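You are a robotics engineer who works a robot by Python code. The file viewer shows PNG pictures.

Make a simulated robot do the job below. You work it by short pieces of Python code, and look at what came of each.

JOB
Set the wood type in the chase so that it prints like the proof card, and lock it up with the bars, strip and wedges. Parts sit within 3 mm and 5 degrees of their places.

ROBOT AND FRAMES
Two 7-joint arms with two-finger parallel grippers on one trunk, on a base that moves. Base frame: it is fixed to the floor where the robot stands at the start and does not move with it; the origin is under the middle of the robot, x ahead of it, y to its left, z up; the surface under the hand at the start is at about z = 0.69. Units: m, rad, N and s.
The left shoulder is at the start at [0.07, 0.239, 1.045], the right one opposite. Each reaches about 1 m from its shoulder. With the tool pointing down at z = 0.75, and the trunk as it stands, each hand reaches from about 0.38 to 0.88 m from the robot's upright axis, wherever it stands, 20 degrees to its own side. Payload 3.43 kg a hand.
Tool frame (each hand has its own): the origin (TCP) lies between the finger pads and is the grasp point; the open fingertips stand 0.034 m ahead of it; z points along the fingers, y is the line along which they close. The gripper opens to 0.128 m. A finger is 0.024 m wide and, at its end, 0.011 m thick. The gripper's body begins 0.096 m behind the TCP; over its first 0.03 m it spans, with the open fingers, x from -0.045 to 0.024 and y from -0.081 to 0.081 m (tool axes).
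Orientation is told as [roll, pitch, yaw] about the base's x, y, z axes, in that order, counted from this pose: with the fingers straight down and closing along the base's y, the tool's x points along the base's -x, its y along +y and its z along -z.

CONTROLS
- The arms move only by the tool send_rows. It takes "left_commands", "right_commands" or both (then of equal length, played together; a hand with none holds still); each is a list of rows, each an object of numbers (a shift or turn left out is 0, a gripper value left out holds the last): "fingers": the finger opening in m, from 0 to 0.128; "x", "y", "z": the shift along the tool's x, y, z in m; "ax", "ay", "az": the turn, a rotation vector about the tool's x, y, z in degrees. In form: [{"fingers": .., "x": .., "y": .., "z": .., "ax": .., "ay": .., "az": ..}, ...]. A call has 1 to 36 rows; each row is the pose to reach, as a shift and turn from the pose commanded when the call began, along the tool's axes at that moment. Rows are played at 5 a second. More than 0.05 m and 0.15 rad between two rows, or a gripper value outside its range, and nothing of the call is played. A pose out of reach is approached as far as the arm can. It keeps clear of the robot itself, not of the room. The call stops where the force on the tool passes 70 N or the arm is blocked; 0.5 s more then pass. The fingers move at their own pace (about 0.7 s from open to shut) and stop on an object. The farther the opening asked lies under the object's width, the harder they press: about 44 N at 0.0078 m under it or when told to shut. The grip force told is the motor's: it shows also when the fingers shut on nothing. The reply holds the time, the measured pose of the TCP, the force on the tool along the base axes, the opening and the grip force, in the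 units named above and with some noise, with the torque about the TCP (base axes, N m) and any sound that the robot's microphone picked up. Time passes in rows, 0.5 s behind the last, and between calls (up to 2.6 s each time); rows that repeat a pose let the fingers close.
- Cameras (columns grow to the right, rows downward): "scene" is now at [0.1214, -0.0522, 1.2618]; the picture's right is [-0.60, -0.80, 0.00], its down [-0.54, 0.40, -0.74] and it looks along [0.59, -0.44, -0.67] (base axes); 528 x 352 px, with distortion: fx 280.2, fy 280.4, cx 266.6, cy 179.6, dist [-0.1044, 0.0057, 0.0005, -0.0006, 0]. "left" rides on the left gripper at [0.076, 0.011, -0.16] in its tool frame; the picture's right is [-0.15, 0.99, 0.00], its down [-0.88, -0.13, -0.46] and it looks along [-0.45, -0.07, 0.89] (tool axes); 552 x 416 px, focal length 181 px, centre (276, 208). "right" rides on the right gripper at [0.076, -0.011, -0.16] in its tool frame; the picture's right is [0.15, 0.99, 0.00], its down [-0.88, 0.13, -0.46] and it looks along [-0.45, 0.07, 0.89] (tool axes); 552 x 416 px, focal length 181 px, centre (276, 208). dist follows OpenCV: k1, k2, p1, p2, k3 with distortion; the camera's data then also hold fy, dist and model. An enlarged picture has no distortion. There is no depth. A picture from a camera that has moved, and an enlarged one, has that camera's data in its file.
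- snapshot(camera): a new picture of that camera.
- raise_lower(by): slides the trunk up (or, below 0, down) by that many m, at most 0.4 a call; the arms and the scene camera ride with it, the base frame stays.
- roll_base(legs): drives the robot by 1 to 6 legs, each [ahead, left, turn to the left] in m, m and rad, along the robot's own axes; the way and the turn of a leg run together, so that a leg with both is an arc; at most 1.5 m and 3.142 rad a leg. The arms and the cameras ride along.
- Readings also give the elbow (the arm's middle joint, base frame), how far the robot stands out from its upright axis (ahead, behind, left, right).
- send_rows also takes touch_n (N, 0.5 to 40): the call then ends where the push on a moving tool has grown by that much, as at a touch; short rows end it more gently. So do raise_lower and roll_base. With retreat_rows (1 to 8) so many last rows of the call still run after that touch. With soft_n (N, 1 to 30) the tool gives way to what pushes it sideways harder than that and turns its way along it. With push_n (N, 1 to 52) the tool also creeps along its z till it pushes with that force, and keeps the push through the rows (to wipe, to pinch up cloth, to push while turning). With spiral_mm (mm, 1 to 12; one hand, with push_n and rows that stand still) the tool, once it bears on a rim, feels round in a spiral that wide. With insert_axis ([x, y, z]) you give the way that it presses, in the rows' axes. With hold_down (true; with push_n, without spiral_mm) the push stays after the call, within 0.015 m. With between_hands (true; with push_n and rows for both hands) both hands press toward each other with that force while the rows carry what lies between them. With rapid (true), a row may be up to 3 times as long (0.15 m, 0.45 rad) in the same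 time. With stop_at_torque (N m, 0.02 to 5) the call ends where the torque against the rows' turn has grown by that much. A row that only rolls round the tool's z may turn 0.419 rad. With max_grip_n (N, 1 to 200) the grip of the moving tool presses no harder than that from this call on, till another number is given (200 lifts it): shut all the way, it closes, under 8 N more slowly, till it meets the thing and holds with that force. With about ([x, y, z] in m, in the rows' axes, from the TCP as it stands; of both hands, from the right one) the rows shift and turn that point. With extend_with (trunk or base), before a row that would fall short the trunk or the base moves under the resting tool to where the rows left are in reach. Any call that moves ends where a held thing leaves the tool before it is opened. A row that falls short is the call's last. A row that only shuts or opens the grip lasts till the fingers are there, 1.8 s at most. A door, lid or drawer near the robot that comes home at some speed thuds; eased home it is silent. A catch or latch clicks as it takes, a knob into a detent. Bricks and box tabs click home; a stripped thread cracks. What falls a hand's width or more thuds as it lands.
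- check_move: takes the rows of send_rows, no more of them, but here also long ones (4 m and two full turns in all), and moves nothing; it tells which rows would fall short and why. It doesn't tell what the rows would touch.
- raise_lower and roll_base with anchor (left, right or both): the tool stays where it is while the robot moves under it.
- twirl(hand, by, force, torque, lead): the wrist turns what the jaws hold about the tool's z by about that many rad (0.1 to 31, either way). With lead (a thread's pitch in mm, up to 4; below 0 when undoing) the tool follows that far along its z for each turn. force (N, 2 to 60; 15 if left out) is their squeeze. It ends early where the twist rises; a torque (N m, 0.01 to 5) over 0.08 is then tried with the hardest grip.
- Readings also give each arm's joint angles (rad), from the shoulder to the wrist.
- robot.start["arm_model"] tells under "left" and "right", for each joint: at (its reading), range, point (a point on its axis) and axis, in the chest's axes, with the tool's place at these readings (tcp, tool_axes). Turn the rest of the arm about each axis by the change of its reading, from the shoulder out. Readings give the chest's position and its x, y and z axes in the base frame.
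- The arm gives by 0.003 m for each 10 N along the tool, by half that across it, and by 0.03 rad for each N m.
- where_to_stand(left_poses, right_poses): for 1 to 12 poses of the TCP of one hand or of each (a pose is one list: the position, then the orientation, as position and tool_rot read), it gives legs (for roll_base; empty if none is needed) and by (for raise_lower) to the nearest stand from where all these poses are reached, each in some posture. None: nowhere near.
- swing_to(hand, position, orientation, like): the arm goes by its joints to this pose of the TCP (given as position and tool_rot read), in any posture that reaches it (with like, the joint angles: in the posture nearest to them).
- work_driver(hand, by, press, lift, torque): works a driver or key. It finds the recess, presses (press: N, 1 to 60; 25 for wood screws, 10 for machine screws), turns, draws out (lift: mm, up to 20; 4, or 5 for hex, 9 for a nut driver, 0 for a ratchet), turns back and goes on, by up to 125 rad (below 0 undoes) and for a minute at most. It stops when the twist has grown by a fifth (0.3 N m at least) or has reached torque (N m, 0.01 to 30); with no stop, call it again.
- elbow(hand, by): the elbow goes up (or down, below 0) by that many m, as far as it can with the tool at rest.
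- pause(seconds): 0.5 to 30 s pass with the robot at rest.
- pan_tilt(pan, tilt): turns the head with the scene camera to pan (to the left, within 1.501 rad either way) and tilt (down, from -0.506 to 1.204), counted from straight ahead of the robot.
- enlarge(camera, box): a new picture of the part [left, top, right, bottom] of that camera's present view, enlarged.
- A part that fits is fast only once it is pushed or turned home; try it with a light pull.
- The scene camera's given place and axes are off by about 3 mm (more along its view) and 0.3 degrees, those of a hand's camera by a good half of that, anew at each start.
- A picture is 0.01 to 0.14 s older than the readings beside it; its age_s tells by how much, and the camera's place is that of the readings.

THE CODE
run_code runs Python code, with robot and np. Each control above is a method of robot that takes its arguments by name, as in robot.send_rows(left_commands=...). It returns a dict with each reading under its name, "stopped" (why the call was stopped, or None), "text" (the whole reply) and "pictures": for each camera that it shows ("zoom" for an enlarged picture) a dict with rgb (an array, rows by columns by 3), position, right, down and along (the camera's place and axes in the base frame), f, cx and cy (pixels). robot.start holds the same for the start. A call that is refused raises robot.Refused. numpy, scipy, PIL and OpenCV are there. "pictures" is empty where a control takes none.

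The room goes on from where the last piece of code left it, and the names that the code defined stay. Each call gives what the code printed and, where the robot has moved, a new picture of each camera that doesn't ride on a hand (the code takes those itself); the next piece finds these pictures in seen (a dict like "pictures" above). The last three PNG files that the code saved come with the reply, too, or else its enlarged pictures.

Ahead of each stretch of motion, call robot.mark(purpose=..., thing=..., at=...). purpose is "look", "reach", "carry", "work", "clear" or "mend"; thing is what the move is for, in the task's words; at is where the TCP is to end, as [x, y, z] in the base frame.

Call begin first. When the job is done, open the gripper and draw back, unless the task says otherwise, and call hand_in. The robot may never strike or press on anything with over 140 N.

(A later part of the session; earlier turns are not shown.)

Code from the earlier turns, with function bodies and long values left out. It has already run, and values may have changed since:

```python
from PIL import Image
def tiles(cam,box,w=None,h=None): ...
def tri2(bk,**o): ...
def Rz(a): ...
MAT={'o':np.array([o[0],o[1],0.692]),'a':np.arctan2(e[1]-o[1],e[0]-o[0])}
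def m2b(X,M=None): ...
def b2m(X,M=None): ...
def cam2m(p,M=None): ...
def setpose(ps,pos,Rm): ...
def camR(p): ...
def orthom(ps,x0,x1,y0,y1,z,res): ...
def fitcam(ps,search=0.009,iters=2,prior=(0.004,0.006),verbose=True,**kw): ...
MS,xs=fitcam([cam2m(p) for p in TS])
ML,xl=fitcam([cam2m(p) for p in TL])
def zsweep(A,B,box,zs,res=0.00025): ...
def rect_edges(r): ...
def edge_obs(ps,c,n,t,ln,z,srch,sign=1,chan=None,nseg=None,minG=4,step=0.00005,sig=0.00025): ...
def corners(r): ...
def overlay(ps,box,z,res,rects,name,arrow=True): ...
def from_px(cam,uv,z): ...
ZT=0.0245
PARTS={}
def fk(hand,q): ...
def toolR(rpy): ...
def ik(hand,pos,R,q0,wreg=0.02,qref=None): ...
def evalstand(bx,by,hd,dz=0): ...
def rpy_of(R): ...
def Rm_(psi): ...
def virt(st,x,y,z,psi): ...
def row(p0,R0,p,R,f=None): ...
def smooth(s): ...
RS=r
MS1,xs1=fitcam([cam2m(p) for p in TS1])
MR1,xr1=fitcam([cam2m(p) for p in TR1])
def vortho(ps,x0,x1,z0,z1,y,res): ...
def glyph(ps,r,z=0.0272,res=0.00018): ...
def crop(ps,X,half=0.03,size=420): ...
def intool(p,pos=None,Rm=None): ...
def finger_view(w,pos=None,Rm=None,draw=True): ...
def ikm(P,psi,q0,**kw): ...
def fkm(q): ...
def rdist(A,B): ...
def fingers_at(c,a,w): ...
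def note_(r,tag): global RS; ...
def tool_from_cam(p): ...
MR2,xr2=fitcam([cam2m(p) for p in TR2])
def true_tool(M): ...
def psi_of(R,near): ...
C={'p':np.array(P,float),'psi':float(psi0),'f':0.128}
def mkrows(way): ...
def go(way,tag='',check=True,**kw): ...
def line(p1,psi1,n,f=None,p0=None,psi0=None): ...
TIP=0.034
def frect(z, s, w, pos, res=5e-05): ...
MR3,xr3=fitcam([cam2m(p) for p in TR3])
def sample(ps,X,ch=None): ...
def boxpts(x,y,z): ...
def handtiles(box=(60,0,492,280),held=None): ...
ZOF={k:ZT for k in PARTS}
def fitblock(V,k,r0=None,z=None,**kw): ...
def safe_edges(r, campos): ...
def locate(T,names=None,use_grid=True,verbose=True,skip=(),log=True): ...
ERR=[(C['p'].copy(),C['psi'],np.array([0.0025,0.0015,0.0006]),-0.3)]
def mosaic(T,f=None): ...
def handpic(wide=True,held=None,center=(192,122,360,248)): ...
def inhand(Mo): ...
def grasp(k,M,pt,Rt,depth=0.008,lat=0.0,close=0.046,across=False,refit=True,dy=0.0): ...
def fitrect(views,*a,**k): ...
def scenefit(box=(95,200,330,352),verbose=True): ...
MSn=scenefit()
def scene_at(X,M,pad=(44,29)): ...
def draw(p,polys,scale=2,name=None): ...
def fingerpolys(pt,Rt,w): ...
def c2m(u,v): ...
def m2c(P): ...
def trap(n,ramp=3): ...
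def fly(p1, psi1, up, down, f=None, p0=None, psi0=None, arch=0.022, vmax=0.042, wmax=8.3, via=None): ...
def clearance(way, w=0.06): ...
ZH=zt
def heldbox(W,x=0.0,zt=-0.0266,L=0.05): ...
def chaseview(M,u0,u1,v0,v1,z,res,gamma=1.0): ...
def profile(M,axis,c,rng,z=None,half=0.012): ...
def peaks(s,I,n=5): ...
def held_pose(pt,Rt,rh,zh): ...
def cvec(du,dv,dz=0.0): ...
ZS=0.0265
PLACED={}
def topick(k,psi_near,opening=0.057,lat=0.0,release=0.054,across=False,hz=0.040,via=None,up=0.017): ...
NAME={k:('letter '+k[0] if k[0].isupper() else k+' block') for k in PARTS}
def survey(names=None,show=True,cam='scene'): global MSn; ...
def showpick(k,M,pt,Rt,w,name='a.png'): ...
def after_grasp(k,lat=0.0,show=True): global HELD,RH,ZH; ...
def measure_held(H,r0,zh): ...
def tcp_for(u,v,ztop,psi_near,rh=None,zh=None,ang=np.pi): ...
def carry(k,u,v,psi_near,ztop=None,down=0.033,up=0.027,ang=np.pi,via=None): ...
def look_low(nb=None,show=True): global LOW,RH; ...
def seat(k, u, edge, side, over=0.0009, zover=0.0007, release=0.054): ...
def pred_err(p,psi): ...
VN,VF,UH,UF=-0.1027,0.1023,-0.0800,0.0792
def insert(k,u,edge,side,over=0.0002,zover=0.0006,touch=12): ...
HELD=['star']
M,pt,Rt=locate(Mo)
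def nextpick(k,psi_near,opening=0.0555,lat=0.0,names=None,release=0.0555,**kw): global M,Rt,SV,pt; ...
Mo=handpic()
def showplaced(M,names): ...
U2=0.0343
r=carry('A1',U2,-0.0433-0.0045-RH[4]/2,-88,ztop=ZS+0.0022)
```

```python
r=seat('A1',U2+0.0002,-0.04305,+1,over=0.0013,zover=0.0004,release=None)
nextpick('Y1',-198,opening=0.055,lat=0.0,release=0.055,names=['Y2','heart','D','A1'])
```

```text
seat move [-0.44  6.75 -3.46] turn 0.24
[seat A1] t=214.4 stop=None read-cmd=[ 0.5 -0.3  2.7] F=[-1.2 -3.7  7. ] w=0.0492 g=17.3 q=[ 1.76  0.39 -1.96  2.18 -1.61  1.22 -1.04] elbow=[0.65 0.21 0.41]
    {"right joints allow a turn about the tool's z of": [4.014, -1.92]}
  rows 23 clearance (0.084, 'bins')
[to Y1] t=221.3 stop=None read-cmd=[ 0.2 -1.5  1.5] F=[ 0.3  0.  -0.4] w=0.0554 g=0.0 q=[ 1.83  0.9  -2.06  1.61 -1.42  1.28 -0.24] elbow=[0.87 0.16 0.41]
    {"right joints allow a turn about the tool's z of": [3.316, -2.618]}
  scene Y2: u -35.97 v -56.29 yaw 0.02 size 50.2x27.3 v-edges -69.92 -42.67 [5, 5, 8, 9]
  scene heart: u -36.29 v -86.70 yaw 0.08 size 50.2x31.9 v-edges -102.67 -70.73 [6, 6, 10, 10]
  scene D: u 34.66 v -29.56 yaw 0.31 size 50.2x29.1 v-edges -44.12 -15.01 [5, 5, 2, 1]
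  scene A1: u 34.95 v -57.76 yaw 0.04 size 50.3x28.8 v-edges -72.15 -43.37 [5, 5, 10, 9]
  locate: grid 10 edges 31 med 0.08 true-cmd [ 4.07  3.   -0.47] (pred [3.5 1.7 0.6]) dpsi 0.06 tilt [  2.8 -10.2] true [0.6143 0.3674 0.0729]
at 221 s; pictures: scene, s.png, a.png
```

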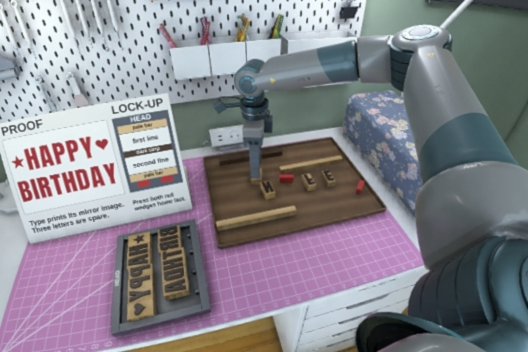

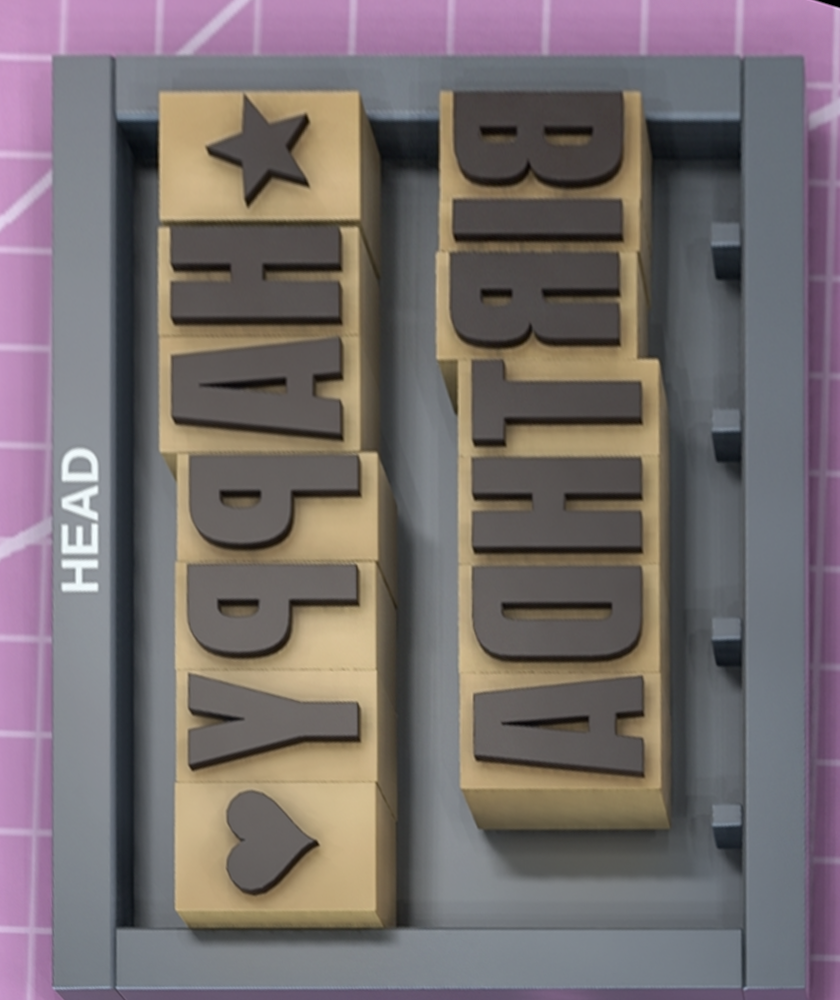

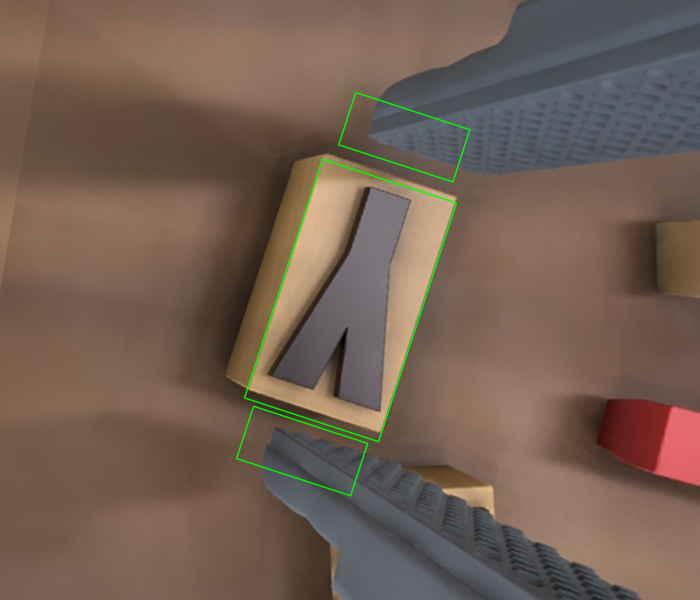

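```python
_,Rrep=tool_from_cam(Mo[0]); print('reported tilt',(Rz(-MAT['a'])@Rrep)[:2,2]*1000, RS['right_tool_rot'])
for k in ['Y1','N','F','E','w1','bar1','bar2']:
    r_,info=fitrect(M,PARTS[k],ZOF[k],chan=([1,0,0] if k[0]=='w' else None)); print(k,np.round((r_[:2]-PARTS[k][:2])*1000,2),round(np.degrees(r_[2]-PARTS[k][2]),2),np.round(r_[3:]*1000,2),info)
TT=mosaic(tiles('scene',(230,140,400,215))); MT=setpose(TT,MSn[0]['position'],camR(MSn[0]))
for k in ['N','F','E','w1','w2']:
    r_,info=fitrect(MT,PARTS[k],ZOF[k],chan=([1,0,0] if k[0]=='w' else None)); print('scene',k,np.round((r_[:2]-PARTS[k][:2])*1000,2),round(np.degrees(r_[2]-PARTS[k][2]),2),np.round(r_[3:]*1000,2),info)
overlay(M,(0.45,0.85,0.15,0.5),ZT,0.0004,PARTS,'a.png');
```

```text
reported tilt [ 0.88176453 -2.54087797] [-0.001, -0.005, -2.25]
Y1 [0.44 1.44] 0.11 [49.71 27.81] ([5, 5, 9, 9], 28)
N [0.25 1.74] 0.47 [49.78 27.04] ([1, 1, 2, 0], 4)
F [0. 0.] 0.0 [50.2 23.1] ([0, 0, 0, 0], 0)
E [0. 0.] 0.0 [50.2 23.1] ([0, 0, 0, 0], 0)
w1 [0.16 0.6 ] -0.03 [40.2 14. ] ([0, 3, 4, 4], 11)
bar1 [ 0.12 -0.1 ] -0.01 [204.47  16.24] ([0, 3, 37, 36], 76)
bar2 [-0.01 -0.02] -0.06 [204.51  15.89] ([0, 3, 5, 4], 12)
scene N [-0.62 -0.37] 0.33 [50.25 27.39] ([5, 5, 2, 10], 23)
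scene F [-0.76 -0.46] 0.31 [50.15 23.07] ([4, 4, 10, 10], 28)
scene E [-1.18 -0.62] 0.17 [50.29 23.09] ([4, 4, 10, 8], 28)
scene w1 [-0.71 -0.91] 0.02 [39.97 14.26] ([3, 3, 7, 7], 20)
scene w2 [-1.16 -0.27] 0.12 [40.03 14.15] ([3, 3, 7, 7], 20)
at 221 s; pictures: a.png
```

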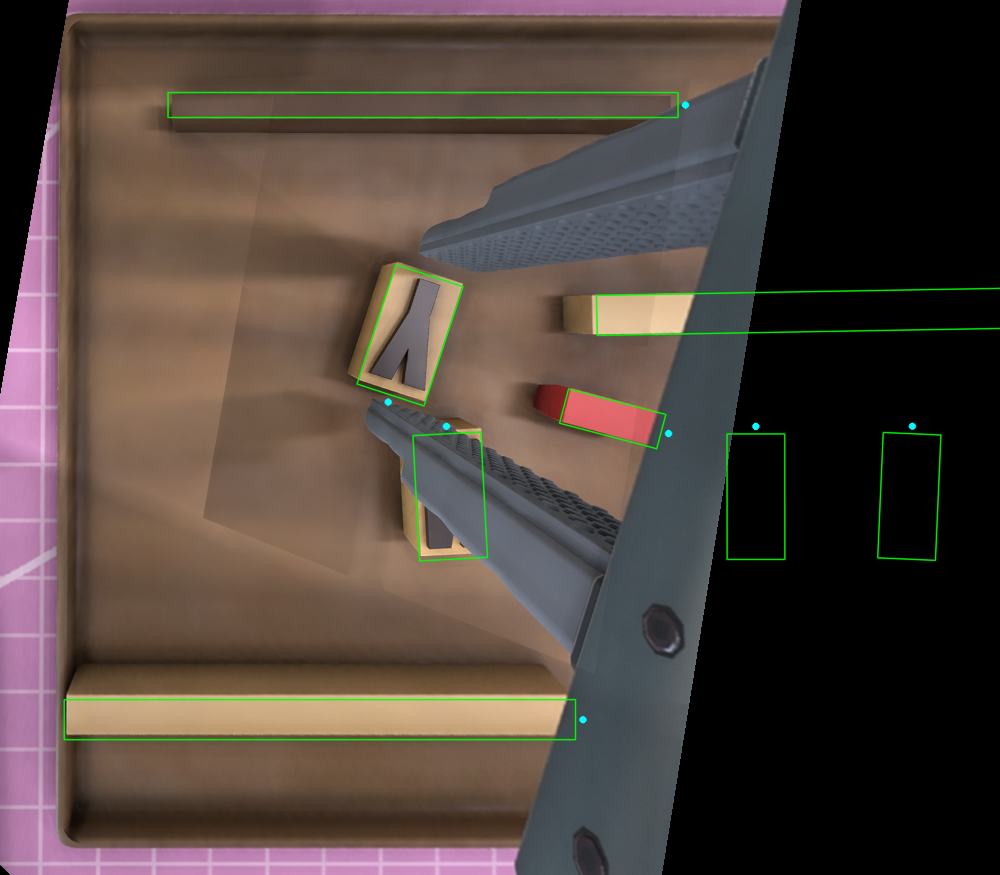

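```python
ERR.pop(); _pe=pred_err
pred_err=lambda p,psi:(np.array([0.0037,0.001,0.0018]),0.0)
M,pt,Rt=locate(Mo,names=('Y1','N','w1'))
pred_err=_pe
for k in ['Y1','N','w1']:
    r_,info=fitrect(M,PARTS[k],ZOF[k],chan=([1,0,0] if k[0]=='w' else None)); print(k,np.round((r_[:2]-PARTS[k][:2])*1000,2),round(np.degrees(r_[2]-PARTS[k][2]),2),np.round(r_[3:]*1000,2),info)
for k in('bar1','bar2'):
  for z in(0.021,0.022,0.023):
    out=[]
    for V in(MS,MS1,ML,MR1,MR2,MR3):
        r_,info=fitrect(V,PARTS[k],z,srchs=(0.002,0.001)); out.append((*np.round((r_[:2]-PARTS[k][:2])*1000,1),round(r_[3]*1000,1)))
    print(k,z,out)
showpick('Y1',M,pt,Rt,0.055)
```

```text
locate: grid 0 edges 7 med 0.09 true-cmd [0.27 0.46 1.63] (pred [3.7 1.  1.8]) dpsi -0.02 tilt [-2.7 -0. ] true [0.6105 0.3648 0.075 ]
Y1 [0.04 0.07] 0.38 [50.24 28.19] ([0, 1, 0, 10], 11)
N [0. 0.] 0.0 [50.2 27.2] ([0, 0, 0, 0], 0)
w1 [0.43 1.33] -3.53 [40.17 14.81] ([0, 3, 2, 0], 5)
bar1 0.021 [(0.5, 1.5, 204.9), (0.0, 0.9, 205.0), (1.2, 0.5, 205.1), (-0.6, 0.0, 204.2), (-0.9, -1.4, 205.3), (-1.1, -1.8, 205.0)]
bar1 0.022 [(-0.0, 0.4, 204.6), (-0.1, 0.1, 204.6), (0.3, -0.0, 204.6), (-0.4, -0.2, 204.3), (-0.8, -1.2, 204.5), (-0.6, -1.5, 204.8)]
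bar1 0.023 [(-0.4, -0.8, 204.2), (-0.3, -0.7, 204.2), (-0.6, -0.6, 204.2), (-0.1, -0.5, 204.5), (-0.7, -0.9, 203.8), (-0.2, -1.1, 204.6)]
bar2 0.021 [(0.8, 1.6, 204.9), (0.3, 0.8, 204.4), (1.0, 0.8, 204.0), (-0.5, 0.7, 204.7), (0.2, -0.5, 205.0), (0.3, -0.7, 204.4)]
bar2 0.022 [(-0.0, 0.1, 204.5), (-0.3, -0.3, 204.0), (0.0, -0.0, 204.5), (-0.3, 0.1, 204.6), (-0.4, -0.8, 204.3), (-0.1, -1.1, 204.5)]
bar2 0.023 [(-0.8, -1.4, 204.2), (-0.9, -1.4, 203.6), (-0.9, -0.9, 204.9), (-0.1, -0.5, 204.5), (-1.0, -1.2, 203.5), (-0.4, -1.5, 204.7)]
at 221 s; pictures: a.png
```

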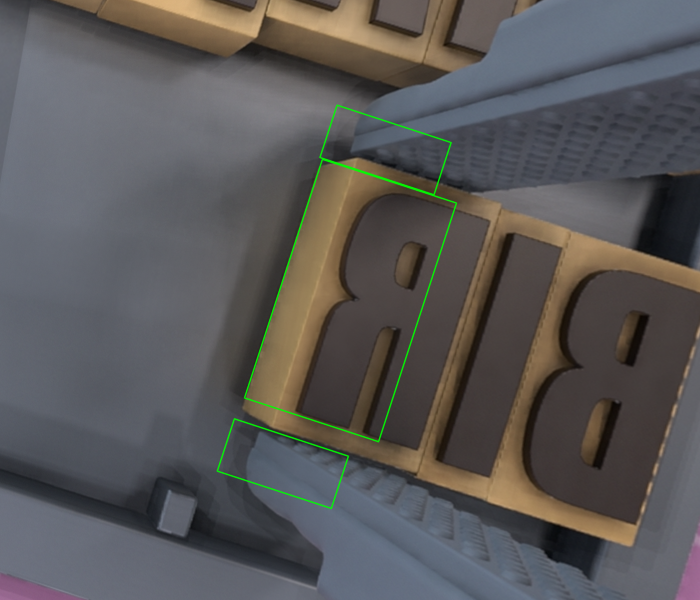

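```python
ERR.pop(); ZB=0.0228
for k,d in(('bar1',(-0.0003,-0.0006)),('bar2',(-0.0005,-0.0010)),('strip',(-0.0003,-0.0009))):
    PARTS[k][:2]+=d; PARTS[k][3]=0.2042; ZOF[k]=ZB
Mo=handpic()
_,Rrep=tool_from_cam(Mo[0]); print('reported tilt',(Rz(-MAT['a'])@Rrep)[:2,2]*1000)
pred_err=lambda p,psi:(np.array([0.0037,0.001,0.0018]),0.0)
M,pt,Rt=locate(Mo)
pred_err=_pe
for k in ['Y1','N','w1','bar1']:
    r_,info=fitrect(M,PARTS[k],ZOF[k],chan=([1,0,0] if k[0]=='w' else None)); print(k,np.round((r_[:2]-PARTS[k][:2])*1000,2),round(np.degrees(r_[2]-PARTS[k][2]),2),np.round(r_[3:]*1000,2),info)
showpick('Y1',M,pt,Rt,0.055)
```

```text
reported tilt [ 3.88046277 -1.95474383]
  locate: grid 17 edges 39 med 0.14 true-cmd [3.07 1.73 0.74] (pred [3.7 1.  1.8]) dpsi 0.25 tilt [ 5.6 -3.7] true [0.6133 0.3661 0.0741]
Y1 [0.04 0.45] 0.14 [50.   27.98] ([5, 5, 10, 10], 30)
N [-0.1   0.56] 0.85 [49.72 27.23] ([1, 1, 2, 0], 4)
w1 [ 0.15 -0.32] 0.14 [40.09 14.08] ([0, 3, 4, 4], 11)
bar1 [0.17 0.01] 0.05 [204.11  16.11] ([0, 3, 37, 36], 76)
at 221 s; pictures: a.png
```

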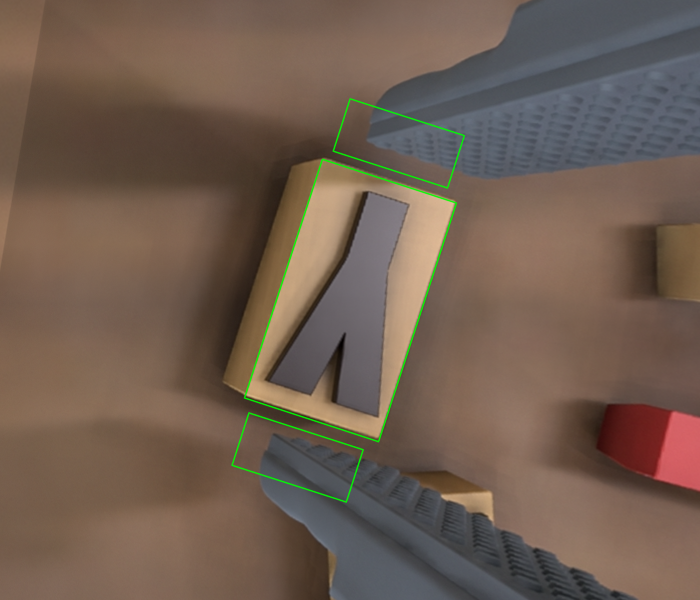

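```python
r=grasp('Y1',M,pt,Rt,depth=0.0063,lat=0.0006,dy=-0.0006)
Mg,ptg,Rtg=after_grasp('Y1')
assert 0.048<r['right_grip_width']<0.0505
PLACED['A1'][:2]=c2m(0.0348,-0.0577)
r=carry('Y1',U2,-0.0722-0.0042-RH[4]/2,-268,ztop=0.0432,down=0.020)
look_low(['A1'])
```

```text
refit Y1 [0.04 0.45] 0.15 ([5, 5, 10, 10], 30)
  move [  0.11   1.2  -21.92] turn -0.08
[grasp Y1] t=223.2 stop=None read-cmd=[-0.5 -1.3 -0.7] F=[-0.7 -0.1  0. ] w=0.0493 g=17.9 q=[ 1.79  0.9  -2.06  1.6  -1.44  1.25 -0.24] elbow=[0.87 0.16 0.39]
    {'left_mean force': [0.21, -0.17, 0.32], 'right_mean force': [0.18, 0.02, 0.02], "right joints allow a turn about the tool's z of": [3.316, -2.618]}
  locate: grid 6 edges 24 med 0.06 true-cmd [2.81 2.1  0.4 ] (pred [3.5 1.7 0.6]) dpsi -0.06 tilt [-1.2 -2.1] true [0.6132 0.3677 0.0519]
  in hand: both edges x -1.01 yaw 90.35 W 28.01 [0, 0, 10, 9] | far edge x -0.91 yaw 90.35 [0, 0, 10, 0]
  depth 6.6  expected in hand [-1.08  1.24] 90.16
  rows 22 clearance (0.086, 'bins')
[carry Y1] t=228.2 stop=None read-cmd=[ 0.3 -0.8  2.4] F=[ 0.  -1.2 -0.5] w=0.0493 g=16.6 q=[ 1.86  0.32 -2.01  2.27 -1.58  1.13  2.23] elbow=[0.63 0.2  0.45]
    {"right joints allow a turn about the tool's z of": [0.698, -5.061]}
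  locate: grid 64 edges 5 med 0.09 true-cmd [3.31 0.73 1.74] (pred [2.4 1.  1.3]) dpsi -0.08 tilt [-2.4 -0. ] true [0.3725 0.0351 0.071 ]
  in hand: both edges x -1.00 yaw 90.48 W 28.06 [0, 0, 10, 8] | far edge x -0.93 yaw 90.41 [0, 0, 10, 0]
  held: u 35.09 v -90.82 top 43.65 yaw -0.04  v-edges -104.92 -76.72
  neighbour A1: u 34.90 v -57.88 yaw 0.13 size 50.4x28.9 v-edges -72.32 -43.44 [5, 5, 10, 9]
at 228 s; pictures: scene, h.png, a.png
```

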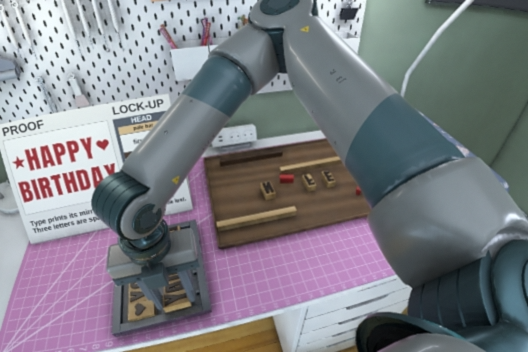

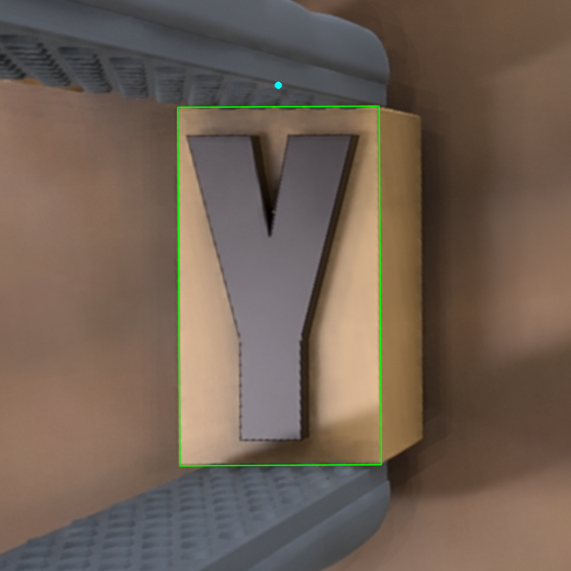

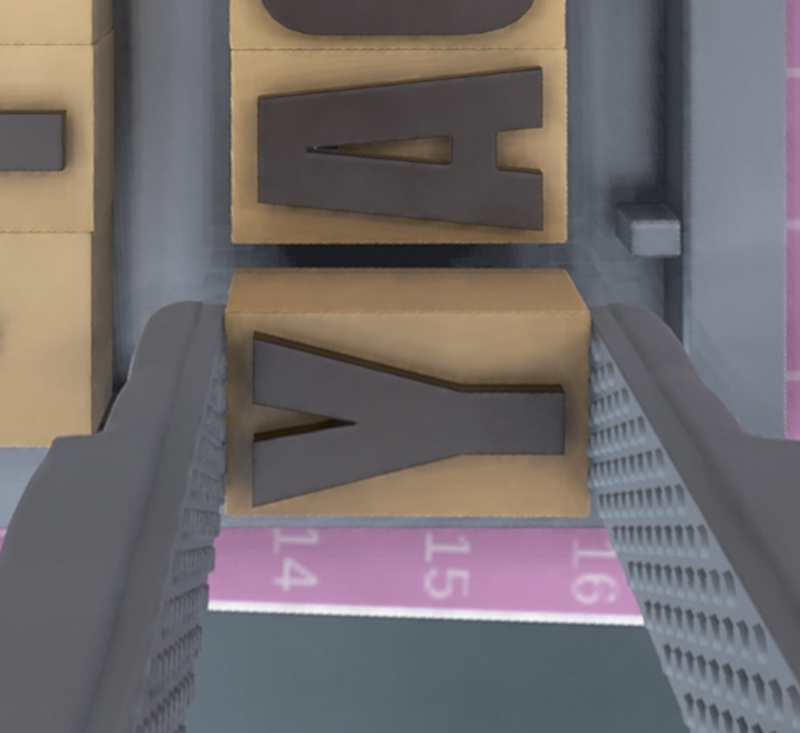

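```python
r=insert('Y1',0.0343,-0.0723,+1,over=0.0002,zover=0.0003)
look_low(['A1'])
```

```text
insert move [ -0.96   4.59 -17.45] turn 0.04
[insert Y1] t=230.3 stop=None read-cmd=[-0.8 -0.5  1.4] F=[0.8 0.1 2.4] w=0.0493 g=17.2 q=[ 1.84  0.31 -2.04  2.25 -1.61  1.11  2.23] elbow=[0.63 0.2  0.44]
    {"right joints allow a turn about the tool's z of": [0.698, -5.236]}
  locate: grid 58 edges 4 med 0.11 true-cmd [2.77 0.65 2.11] (pred [2.5 1.  1.3]) dpsi -0.12 tilt [-1.4 -0.7] true [0.371  0.0396 0.0539]
  in hand: both edges x -1.04 yaw 90.17 W 27.76 [0, 0, 10, 9] | far edge x -0.82 yaw 90.12 [0, 0, 10, 0]
  held: u 33.78 v -86.17 top 26.57 yaw -0.33  v-edges -100.27 -72.07
  neighbour A1: u 34.41 v -57.65 yaw -0.12 size 50.4x28.6 v-edges -71.94 -43.37 [4, 4, 7, 9]
at 230 s; pictures: scene, a.png
```

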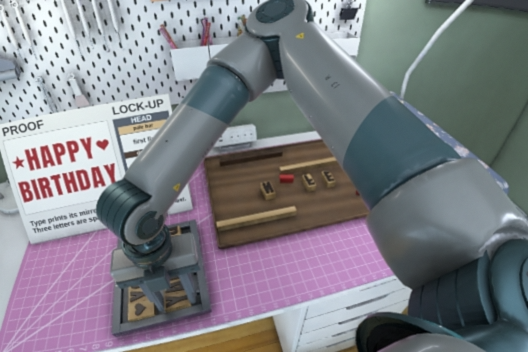

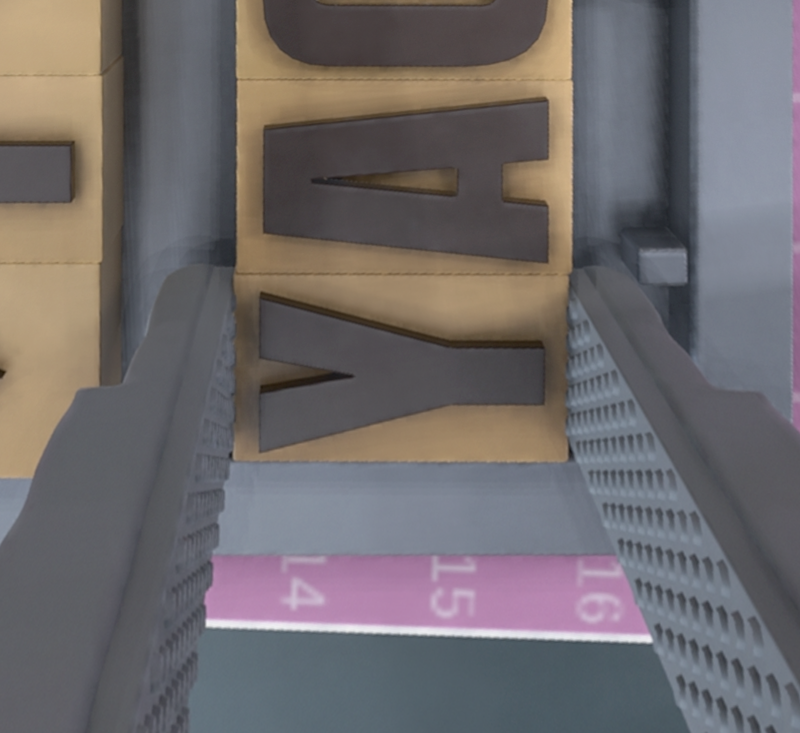

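```python
PLACED['Y1'][:2]=c2m(0.0339,-0.0862); PLACED['A1'][:2]=c2m(0.0345,-0.0577)
def showbar(k,M,pt,Rt,w):
    c=PARTS[k][:2]; F={'f%d'%i:np.array([*(pt[:2]+s*Rt[:2,1]*(w/2+0.0055)),np.arctan2(Rt[1,1],Rt[0,1]),0.011,0.024]) for i,s in enumerate((1,-1))}
    overlay(M,(c[0]-0.12,c[0]+0.12,c[1]-0.05,c[1]+0.05),ZOF[k],0.0002,{k:PARTS[k],**F},'a.png',False)
r=topick('bar1',-180,opening=0.027,release=0.055,across=True,hz=0.038)
SV=survey()
Mo=handpic(); M,pt,Rt=locate(Mo); showbar('bar1',M,pt,Rt,0.027)
```

```text
rows 20 clearance (0.152, 'card')
[to bar1] t=235.5 stop=None read-cmd=[ 1.2 -0.8 -0.6] F=[ 0.1 -0.4  0.2] w=0.027 g=0.0 q=[ 1.92  0.95 -2.14  2.13 -1.56  1.23 -0.07] elbow=[0.89 0.15 0.42]
    {"right joints allow a turn about the tool's z of": [3.142, -2.793]}
  scene heart: u -36.27 v -86.70 yaw 0.06 size 50.2x32.0 v-edges -102.69 -70.71 [6, 6, 10, 10]
  scene Y2: u -35.94 v -56.28 yaw 0.02 size 50.2x27.2 v-edges -69.90 -42.66 [5, 5, 8, 9]
  scene P1: u -36.22 v -27.85 yaw -0.02 size 50.2x27.9 v-edges -41.81 -13.88 [5, 5, 7, 0]
  scene P2: u -35.74 v -1.89 yaw -0.15 size 50.2x27.9 v-edges -15.86 12.08 [5, 5, 9, 1]
  scene A2: u -40.23 v 26.52 yaw 0.23 size 50.2x28.4 v-edges 12.32 40.73 [5, 5, 10, 8]
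  scene H1: u -40.46 v 55.08 yaw 0.07 size 50.2x26.8 v-edges 41.69 68.48 [5, 5, 2, 10]
  scene star: u -40.23 v 86.13 yaw 0.14 size 50.1x32.2 v-edges 70.05 102.22 [6, 6, 10, 10]
  scene B: u 29.94 v 88.83 yaw -0.06 size 50.3x26.9 v-edges 75.39 102.28 [5, 5, 10, 2]
  scene I: u 29.74 v 68.74 yaw -0.13 size 50.2x13.2 v-edges 62.15 75.33 [3, 3, 9, 0]
  scene R: u 29.02 v 48.94 yaw 0.09 size 50.3x27.2 v-edges 35.35 62.53 [5, 5, 4, 0]
  scene T: u 34.49 v 23.64 yaw -0.25 size 50.3x25.3 v-edges 10.97 36.31 [5, 5, 9, 5]
  scene H2: u 34.44 v -2.69 yaw -0.04 size 50.3x27.2 v-edges -16.29 10.91 [5, 5, 9, 0]
  scene D: u 34.42 v -29.58 yaw -0.00 size 50.2x29.0 v-edges -44.10 -15.07 [5, 5, 2, 5]
  scene A1: u 34.53 v -57.44 yaw 0.01 size 50.3x28.2 v-edges -71.54 -43.34 [5, 5, 5, 9]
  scene Y1: u 33.97 v -86.34 yaw -0.01 size 50.3x28.0 v-edges -100.32 -72.36 [5, 5, 10, 10]
  locate: grid 57 edges 16 med 0.15 true-cmd [3.37 1.49 0.3 ] (pred [3.5 1.6 0.8]) dpsi -0.07 tilt [5.8 3.2] true [0.5773 0.2116 0.0715]
at 236 s; pictures: scene, s.png, a.png
```

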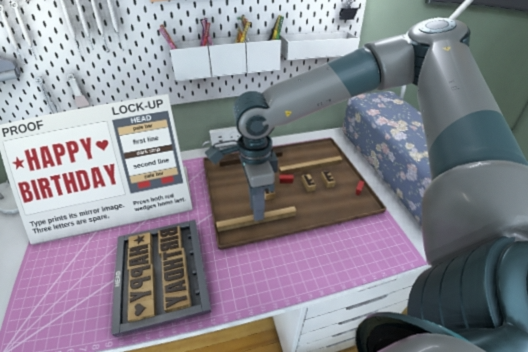

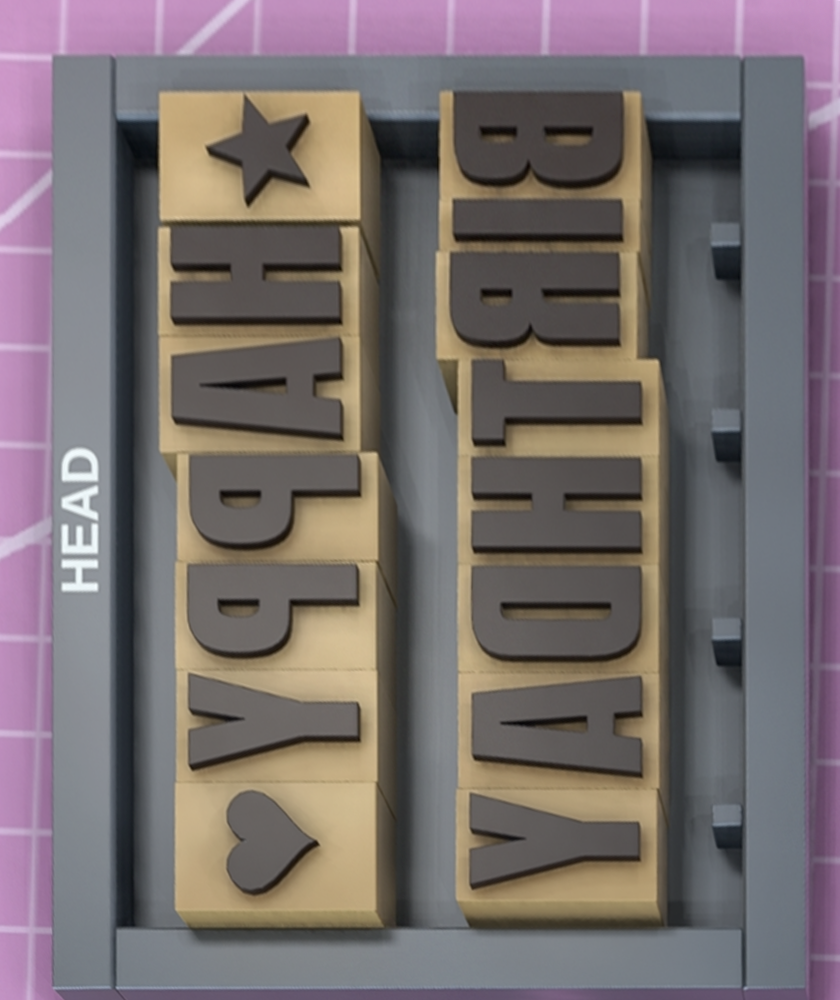

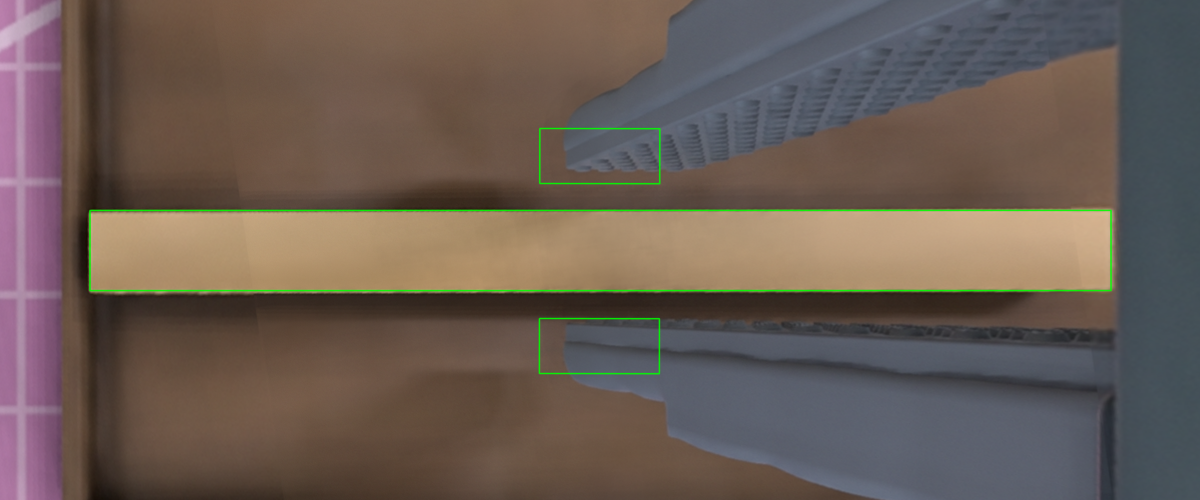

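```python
def barpic():
    return handpic(center=(236,8,330,262))
def measure_bar(H,r0,zh,chan=None,sign=1):
    r_,info=fitrect(H,r0,zh,fixL=r0[3],srchs=(0.002,0.0008),edges=(0,2,3),chan=chan,sign=sign)
    print('  in hand: x %.2f y %.2f yaw %.2f W %.2f'%(r_[0]*1000,r_[1]*1000,np.degrees(r_[2]),r_[4]*1000),info[0]); r_[4]=r0[4]
    return r_
def after_bar(k,**kw):
    global HELD,ZH,RH
    Mo=barpic(); Mg,ptg,Rtg=locate(Mo,skip=(k,)); r0=PARTS[k]; ZH=ZOF[k]-ptg[2]; H=inhand(Mo)
    F=np.diag([1.,-1,-1]); c=F@Rtg.T@(np.r_[r0[:2],ZOF[k]]-ptg)
    RH=measure_bar(H,[c[0],0,0,r0[3],r0[4]],ZH,**kw); HELD=[k]
    print('  depth %.1f expected'%((ZH+TIP)*1000),np.round(c[:2]*1000,2),'tilt',np.round(Rtg[:2,2]*1000,1))
    overlay(H,(-0.12,0.12,-0.03,0.03),ZH,0.0002,{'h':RH},'h.png',False); return Mg,ptg,Rtg
r=grasp('bar1',M,pt,Rt,depth=0.0048,across=True,close=0.011)
Mg,ptg,Rtg=after_bar('bar1')
z=scene_at([*PARTS['bar1'][:2],0.03],MSn); draw(z,fingerpolys(ptg,Rtg,0.016),2,'a.png');
```

```text
refit bar1 [-0.22 -0.06] 0.14 ([0, 3, 38, 0], 41)
  move [ -0.04   0.07 -19.47] turn 0.26
[grasp bar1] t=237.5 stop=None read-cmd=[-0.7  0.4  1.9] F=[0.1 0.4 0. ] w=0.015 g=21.6 q=[ 1.88  0.94 -2.14  2.12 -1.59  1.2  -0.08] elbow=[0.89 0.15 0.41]
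    {'left_mean force': [0.05, 0.27, -0.05], 'right_mean force': [0.08, 0.08, 0.14], "right joints allow a turn about the tool's z of": [2.967, -2.793]}
  locate: grid 53 edges 2 med 0.14 true-cmd [2.83 1.75 1.64] (pred [3.5 1.6 0.8]) dpsi 0.15 tilt [6.5 0.5] true [0.5767 0.2119 0.0533]
  in hand: x 0.14 y 0.09 yaw -0.11 W 16.23 [3, 0, 17, 27]
  depth 3.5 expected [-0.56  0.21] tilt [6.5 0.5]
at 238 s; pictures: scene, h.png, a.png
```

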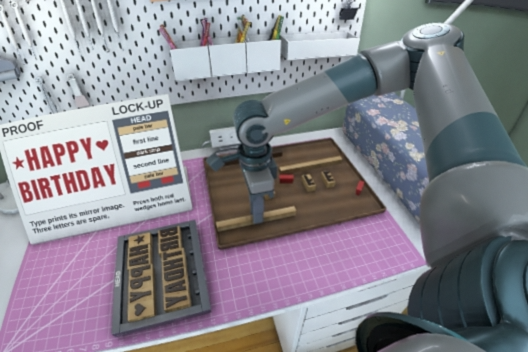

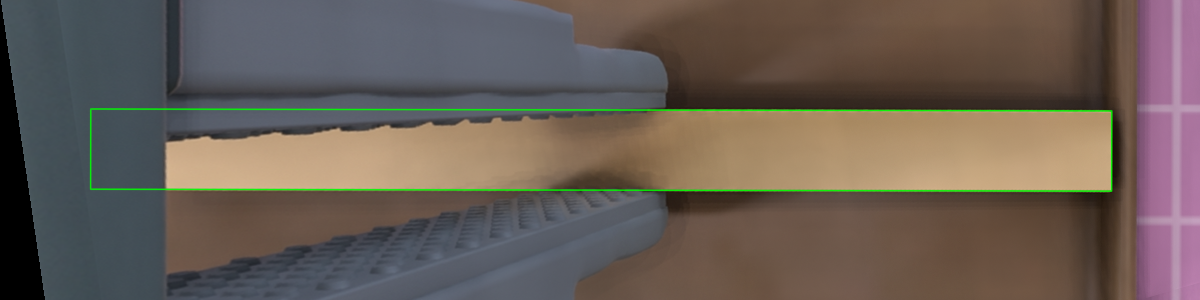

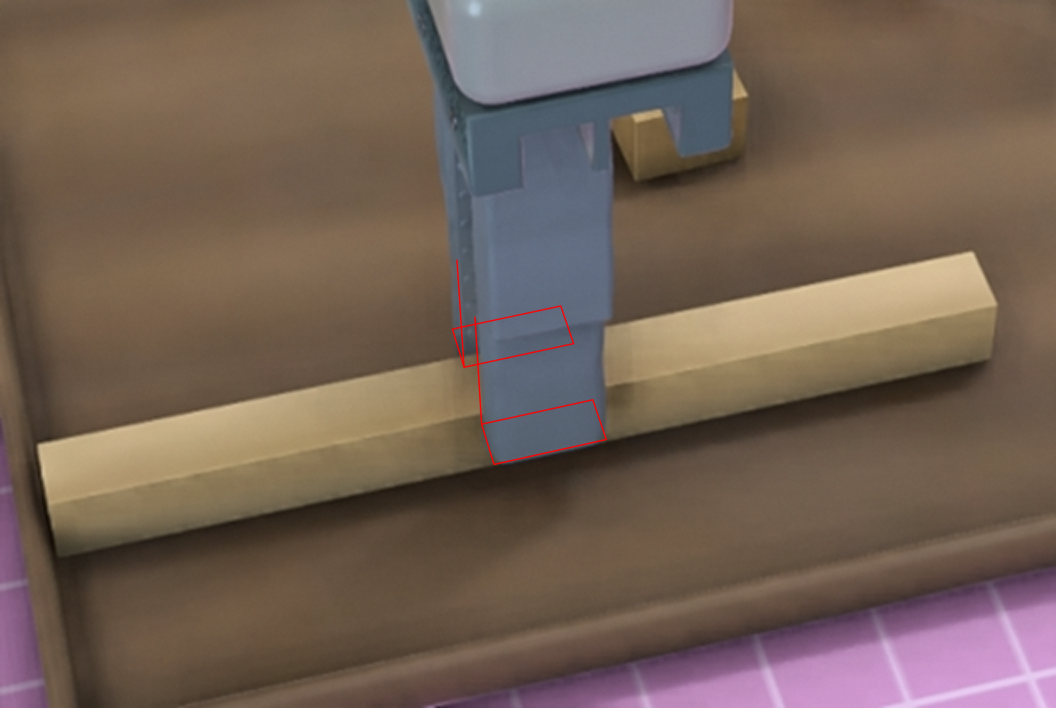

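```python
BH=0.0188
def clearance_bar(way,half=0.102):
    best=9
    cb=np.array([0.4203,0.3068,0]); ct=np.array([0.4138,0.4666,0.257]); cl=np.array([-0.0016,0.2863,0]); ex=(cb-cl)/np.linalg.norm(cb-cl); ey=ct-cb; ey-=ex*(ex@ey); Hh=np.linalg.norm(ey); ey/=Hh; en=np.cross(ex,ey)
    for w in way:
        R=Rm_(np.radians(w[1]))
        for x in np.linspace(-half,half,9):
            d=w[0]+R@np.array([x,0,0.045])-cl; best=min(best,np.linalg.norm([max(0,d@ex-0.423,-(d@ex)),max(0,d@ey-Hh,-(d@ey)),d@en])-0.013)
    return best
def bar_state(Mg,pt,Rt):
    # ends of the held bar's bottom centre line, in chase coordinates
    F=np.diag([1.,-1,-1]); out=[]
    for s in(1,-1):
        P=np.array([RH[0]+s*RH[3]/2*np.cos(RH[2]),RH[1]+s*RH[3]/2*np.sin(RH[2]),ZH-BH+s*RH[3]/2*HT]); X=pt+Rt@F@P; out.append(np.r_[m2c(X),X[2]])
    return np.array(out)
def carry_bar(k,u,v,zb,psi_near,down=0.014,up=0.027,via=None):
    tgt,want=tcp_for(u,v,zb+BH,psi_near,ang=(-np.pi/2 if abs(psi_near+88)<30 else np.pi/2)); assert abs(want-psi_near)<10,want
    e,ea=pred_err(tgt,want); way=fly(tgt-e,want-ea,up,down,arch=0.012,via=via,vmax=0.036,wmax=7.5); way.append(way[-1])
    cl=clearance(way); cb=clearance_bar(way); print('  rows',len(way),'clearance',cl,round(cb,3)); assert cl[0]>0.005 and cb>0.015
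    robot.mark(purpose='carry',thing=NAME[k],at=m2b(tgt-e-[0,0,0.007]).tolist())
    return go(way,'carry '+k)
def look_bar(log=True,**kw):
    global RH,LOW
    Mo=barpic(); Mg,ptg,Rtg=locate(Mo,names=('none',),log=log); RH=measure_bar(inhand(Mo),RH,ZH,**kw)
    E=bar_state(Mg,ptg,Rtg); LOW=dict(M=Mg,pt=ptg,Rt=Rtg,E=E); print('  ends (u,v,z bottom): camera side',np.round(E[0]*1000,2),'other',np.round(E[1]*1000,2),'tips z %.1f'%((ptg[2]-TIP)*1000))
    u=E[:,0].mean(); Image.fromarray(chaseview(Mg,u-0.05,u+0.05,-0.125,0.11,E[:,2].mean()+BH,0.0002,0.8)).save('a.png')
HT=-(Rtg[2,0])  # in-hand rise of the bar per unit length toward the camera side
print('HT',HT)
r=carry_bar('bar1',-0.0775,0.0028,0.0232,-88)
look_bar()
```

```text
HT 0.006506065117187591
  rows 23 clearance (0.115, 'card') 0.065
[carry bar1] t=242.3 stop=None read-cmd=[-0.8 -0.7  2. ] F=[0.8 0.5 0.1] w=0.015 g=21.2 q=[ 1.75  0.19 -1.9   1.77 -1.45  1.25 -1.27] elbow=[0.57 0.2  0.41]
    {"right joints allow a turn about the tool's z of": [4.712, -1.571]}
  locate: grid 63 edges 0 med 0.10 true-cmd [1.38 1.29 1.92] (pred [2.3 0.9 1.3]) dpsi -0.33 tilt [ 2.8 -1.4] true [0.2556 0.1243 0.0732]
  in hand: x 0.16 y 0.05 yaw -0.05 W 16.29 [3, 0, 17, 27]
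  ends (u,v,z bottom): camera side [-78.83 -98.99  24.67] other [-77.87 105.2   23.04] tips z 39.2
at 242 s; pictures: scene, a.png
```

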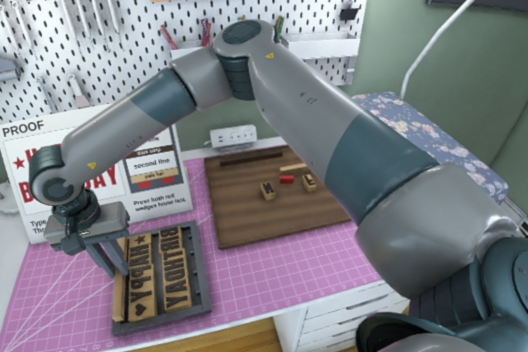

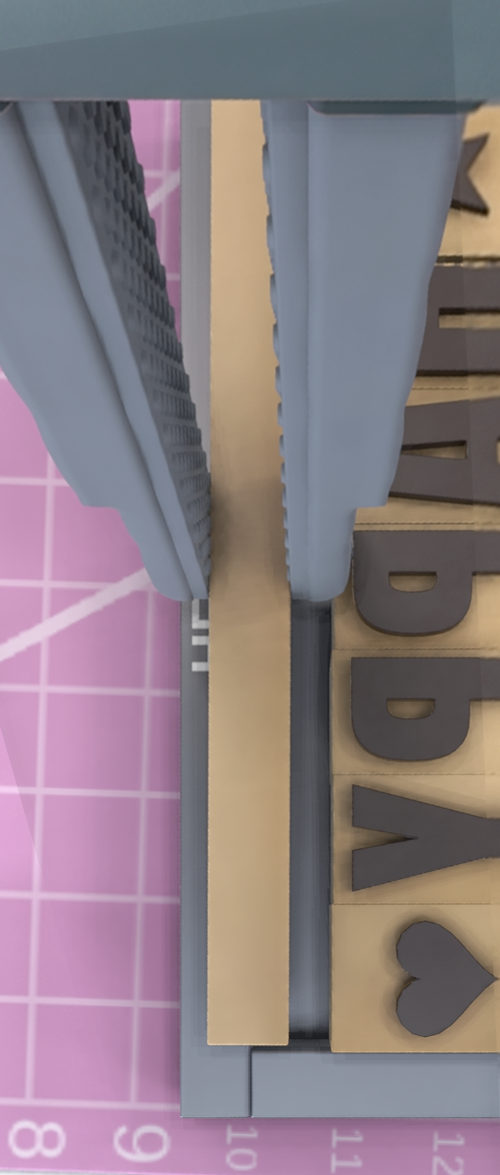

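```python
C['R']=None
def cmdR(): return Rm_(np.radians(C['psi'])) if C.get('R') is None else C['R']
def frame_of(E):
    P=np.array([np.r_[c2m(e[0],e[1]),e[2]] for e in E]); x=P[0]-P[1]; x/=np.linalg.norm(x); y=np.cross([0,0,1.],x); y/=np.linalg.norm(y)
    return P.mean(0),np.stack([x,y,np.cross(x,y)],1)
def bar_cmd(Ewant):
    c0,F0=frame_of(LOW['E']); c1,F1=frame_of(np.array(Ewant)); D=F1@F0.T
    p=c1+D@(LOW['pt']-c0); return C['p']+(p-LOW['pt']),D@cmdR()
def go2(poses,tag,**kw):
    R0_=cmdR(); rows=[row(C['p'],R0_,p,R,f) for p,R,f in poses]
    r=robot.send_rows(right_commands=rows,**kw); note_(r,tag)
    C['p']=np.array(poses[-1][0]); C['R']=poses[-1][1]; C['psi']=psi_of(C['R'],C['psi'])
    pm=b2m(r['right_position']); F=np.array(r.get('right_mean force',r['right_wrist_force']))@Rz(MAT['a'])
    print(f"[{tag}] t={r['t']} stop={r['stopped']} read-cmd={np.round((pm-C['p'])*1000,1)} F={np.round(F,1)} T={np.round(np.array(r['right_torque'])@Rz(MAT['a']),2)} w={r['right_grip_width']} g={r['right_finger_force']}")
    extra=[k for k in r if k not in robot.start and k!='pictures' and 'mean' not in k and 'joints allow' not in k]
    if extra: print('   ',{k:r[k] for k in extra})
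    if r['stopped']: print(r['text'])
    return r
def ends(u,vn,zn,zf,du=0.0):
    L=RH[3]; return [[u+du,vn,zn],[u-du,vn+np.sqrt(L*L-(zf-zn)**2),zf]]
def chain(keys,hold=2):
    prev=LOW['E']; out=[]
    for E,n in keys:
        E=np.array(E)
        for i in range(n):
            s=(i+1)/n; s=0.5*s+0.5*smooth(s); out.append((*bar_cmd(prev+(E-prev)*s),None))
        prev=E
    return out+[out[-1]]*hold
vn=LOW['E'][0,1]
poses=chain([(ends(-0.0698,vn,0.0230,0.0226),4),(ends(-0.0702,vn,0.0160,0.0234),3),(ends(-0.0702,VN-0.0009,0.0158,0.0232),3)])
print([np.round((p-C['p'])*1000,1).tolist() for p,R,f in poses])
r=go2(poses,'dip bar1',touch_n=10)
look_bar(log=False)
```

```text
[[1.7, 0.0, -0.2], [4.3, 0.0, -0.5], [6.8, 0.0, -0.8], [8.6, 0.0, -1.1], [8.5, -0.6, -2.0], [8.3, -1.4, -3.3], [8.2, -2.0, -4.2], [8.3, -3.3, -4.3], [8.3, -5.2, -4.3], [8.4, -6.6, -4.4], [8.4, -6.6, -4.4], [8.4, -6.6, -4.4]]
[dip bar1] t=244.8 stop=None read-cmd=[-0.4  1.6  0.6] F=[-0.5  2.1  0.5] T=[ 0.01  0.03 -0.01] w=0.015 g=21.3
  locate: grid 63 edges 0 med 0.09 true-cmd [1.52 2.02 1.47] (pred [2.3 1.  1.3]) dpsi -0.17 tilt [-1.6 43.8] true [0.2641 0.1185 0.0684]
  in hand: x 0.16 y 0.02 yaw -0.04 W 16.22 [3, 0, 17, 27]
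  ends (u,v,z bottom): camera side [ -69.91 -102.82   15.24] other [-70.49 101.24  22.87] tips z 34.4
at 245 s; pictures: scene, a.png
```

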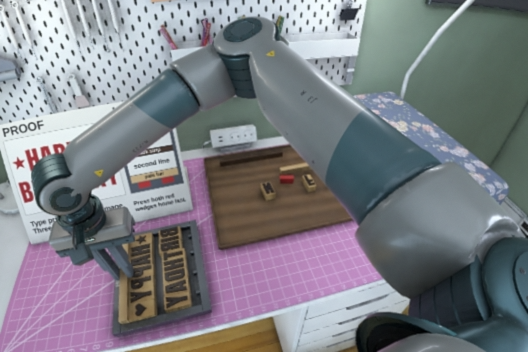

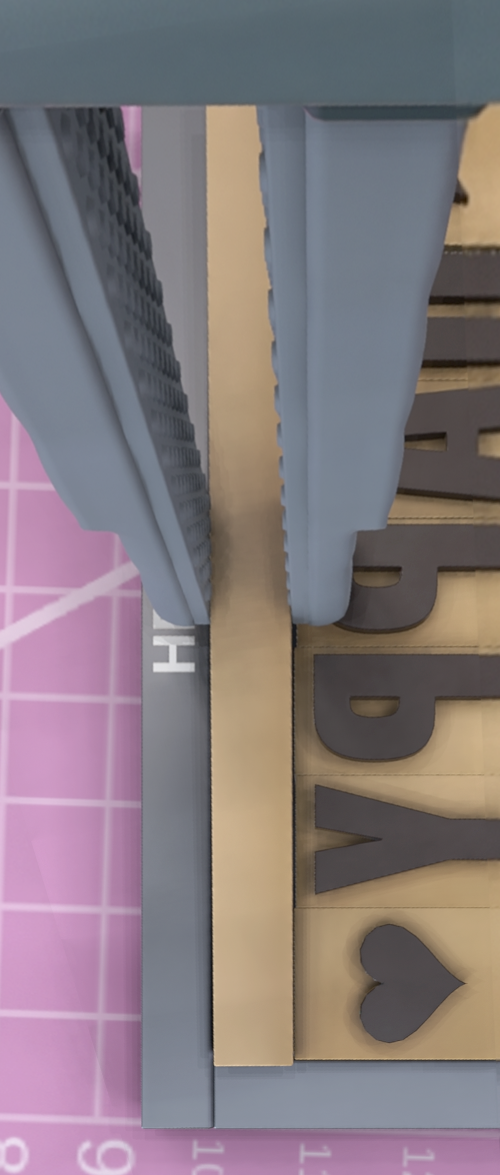

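```python
vn=LOW['E'][0,1]
poses=chain([(ends(-0.0705,vn+0.0002,0.0152,0.0153),4)])
r=go2(poses,'level bar1',touch_n=8)
look_bar(log=False)
def leftpic(box=(100,100,215,215)):
    Mo=mosaic(tiles('left',(95,95,275,225))); M,x=fitcam([cam2m(p) for p in Mo],search=0.008,verbose=False,rng=(0.0,0.6,-0.02,0.3)); return M
MLn=leftpic(); Image.fromarray(crop(MLn,[*c2m(-0.07,0.09),0.025],0.035,600)).save('b.png')
```

```text
[level bar1] t=246.2 stop=None read-cmd=[0.7 2.1 1.8] F=[-0.6  5.9  1.3] T=[0.09 0.   0.02] w=0.015 g=21.4
  locate: grid 58 edges 0 med 0.11 true-cmd [2.6  1.29 2.43] (pred [2.3 1.  1.3]) dpsi -0.29 tilt [-1.7 15.9] true [0.2648 0.1198 0.0655]
  in hand: x 0.16 y -0.05 yaw -0.01 W 16.21 [3, 0, 17, 27]
  ends (u,v,z bottom): camera side [ -69.72 -102.94   15.25] other [-69.44 101.26  17.18] tips z 31.5
at 246 s; pictures: scene, a.png, b.png
```

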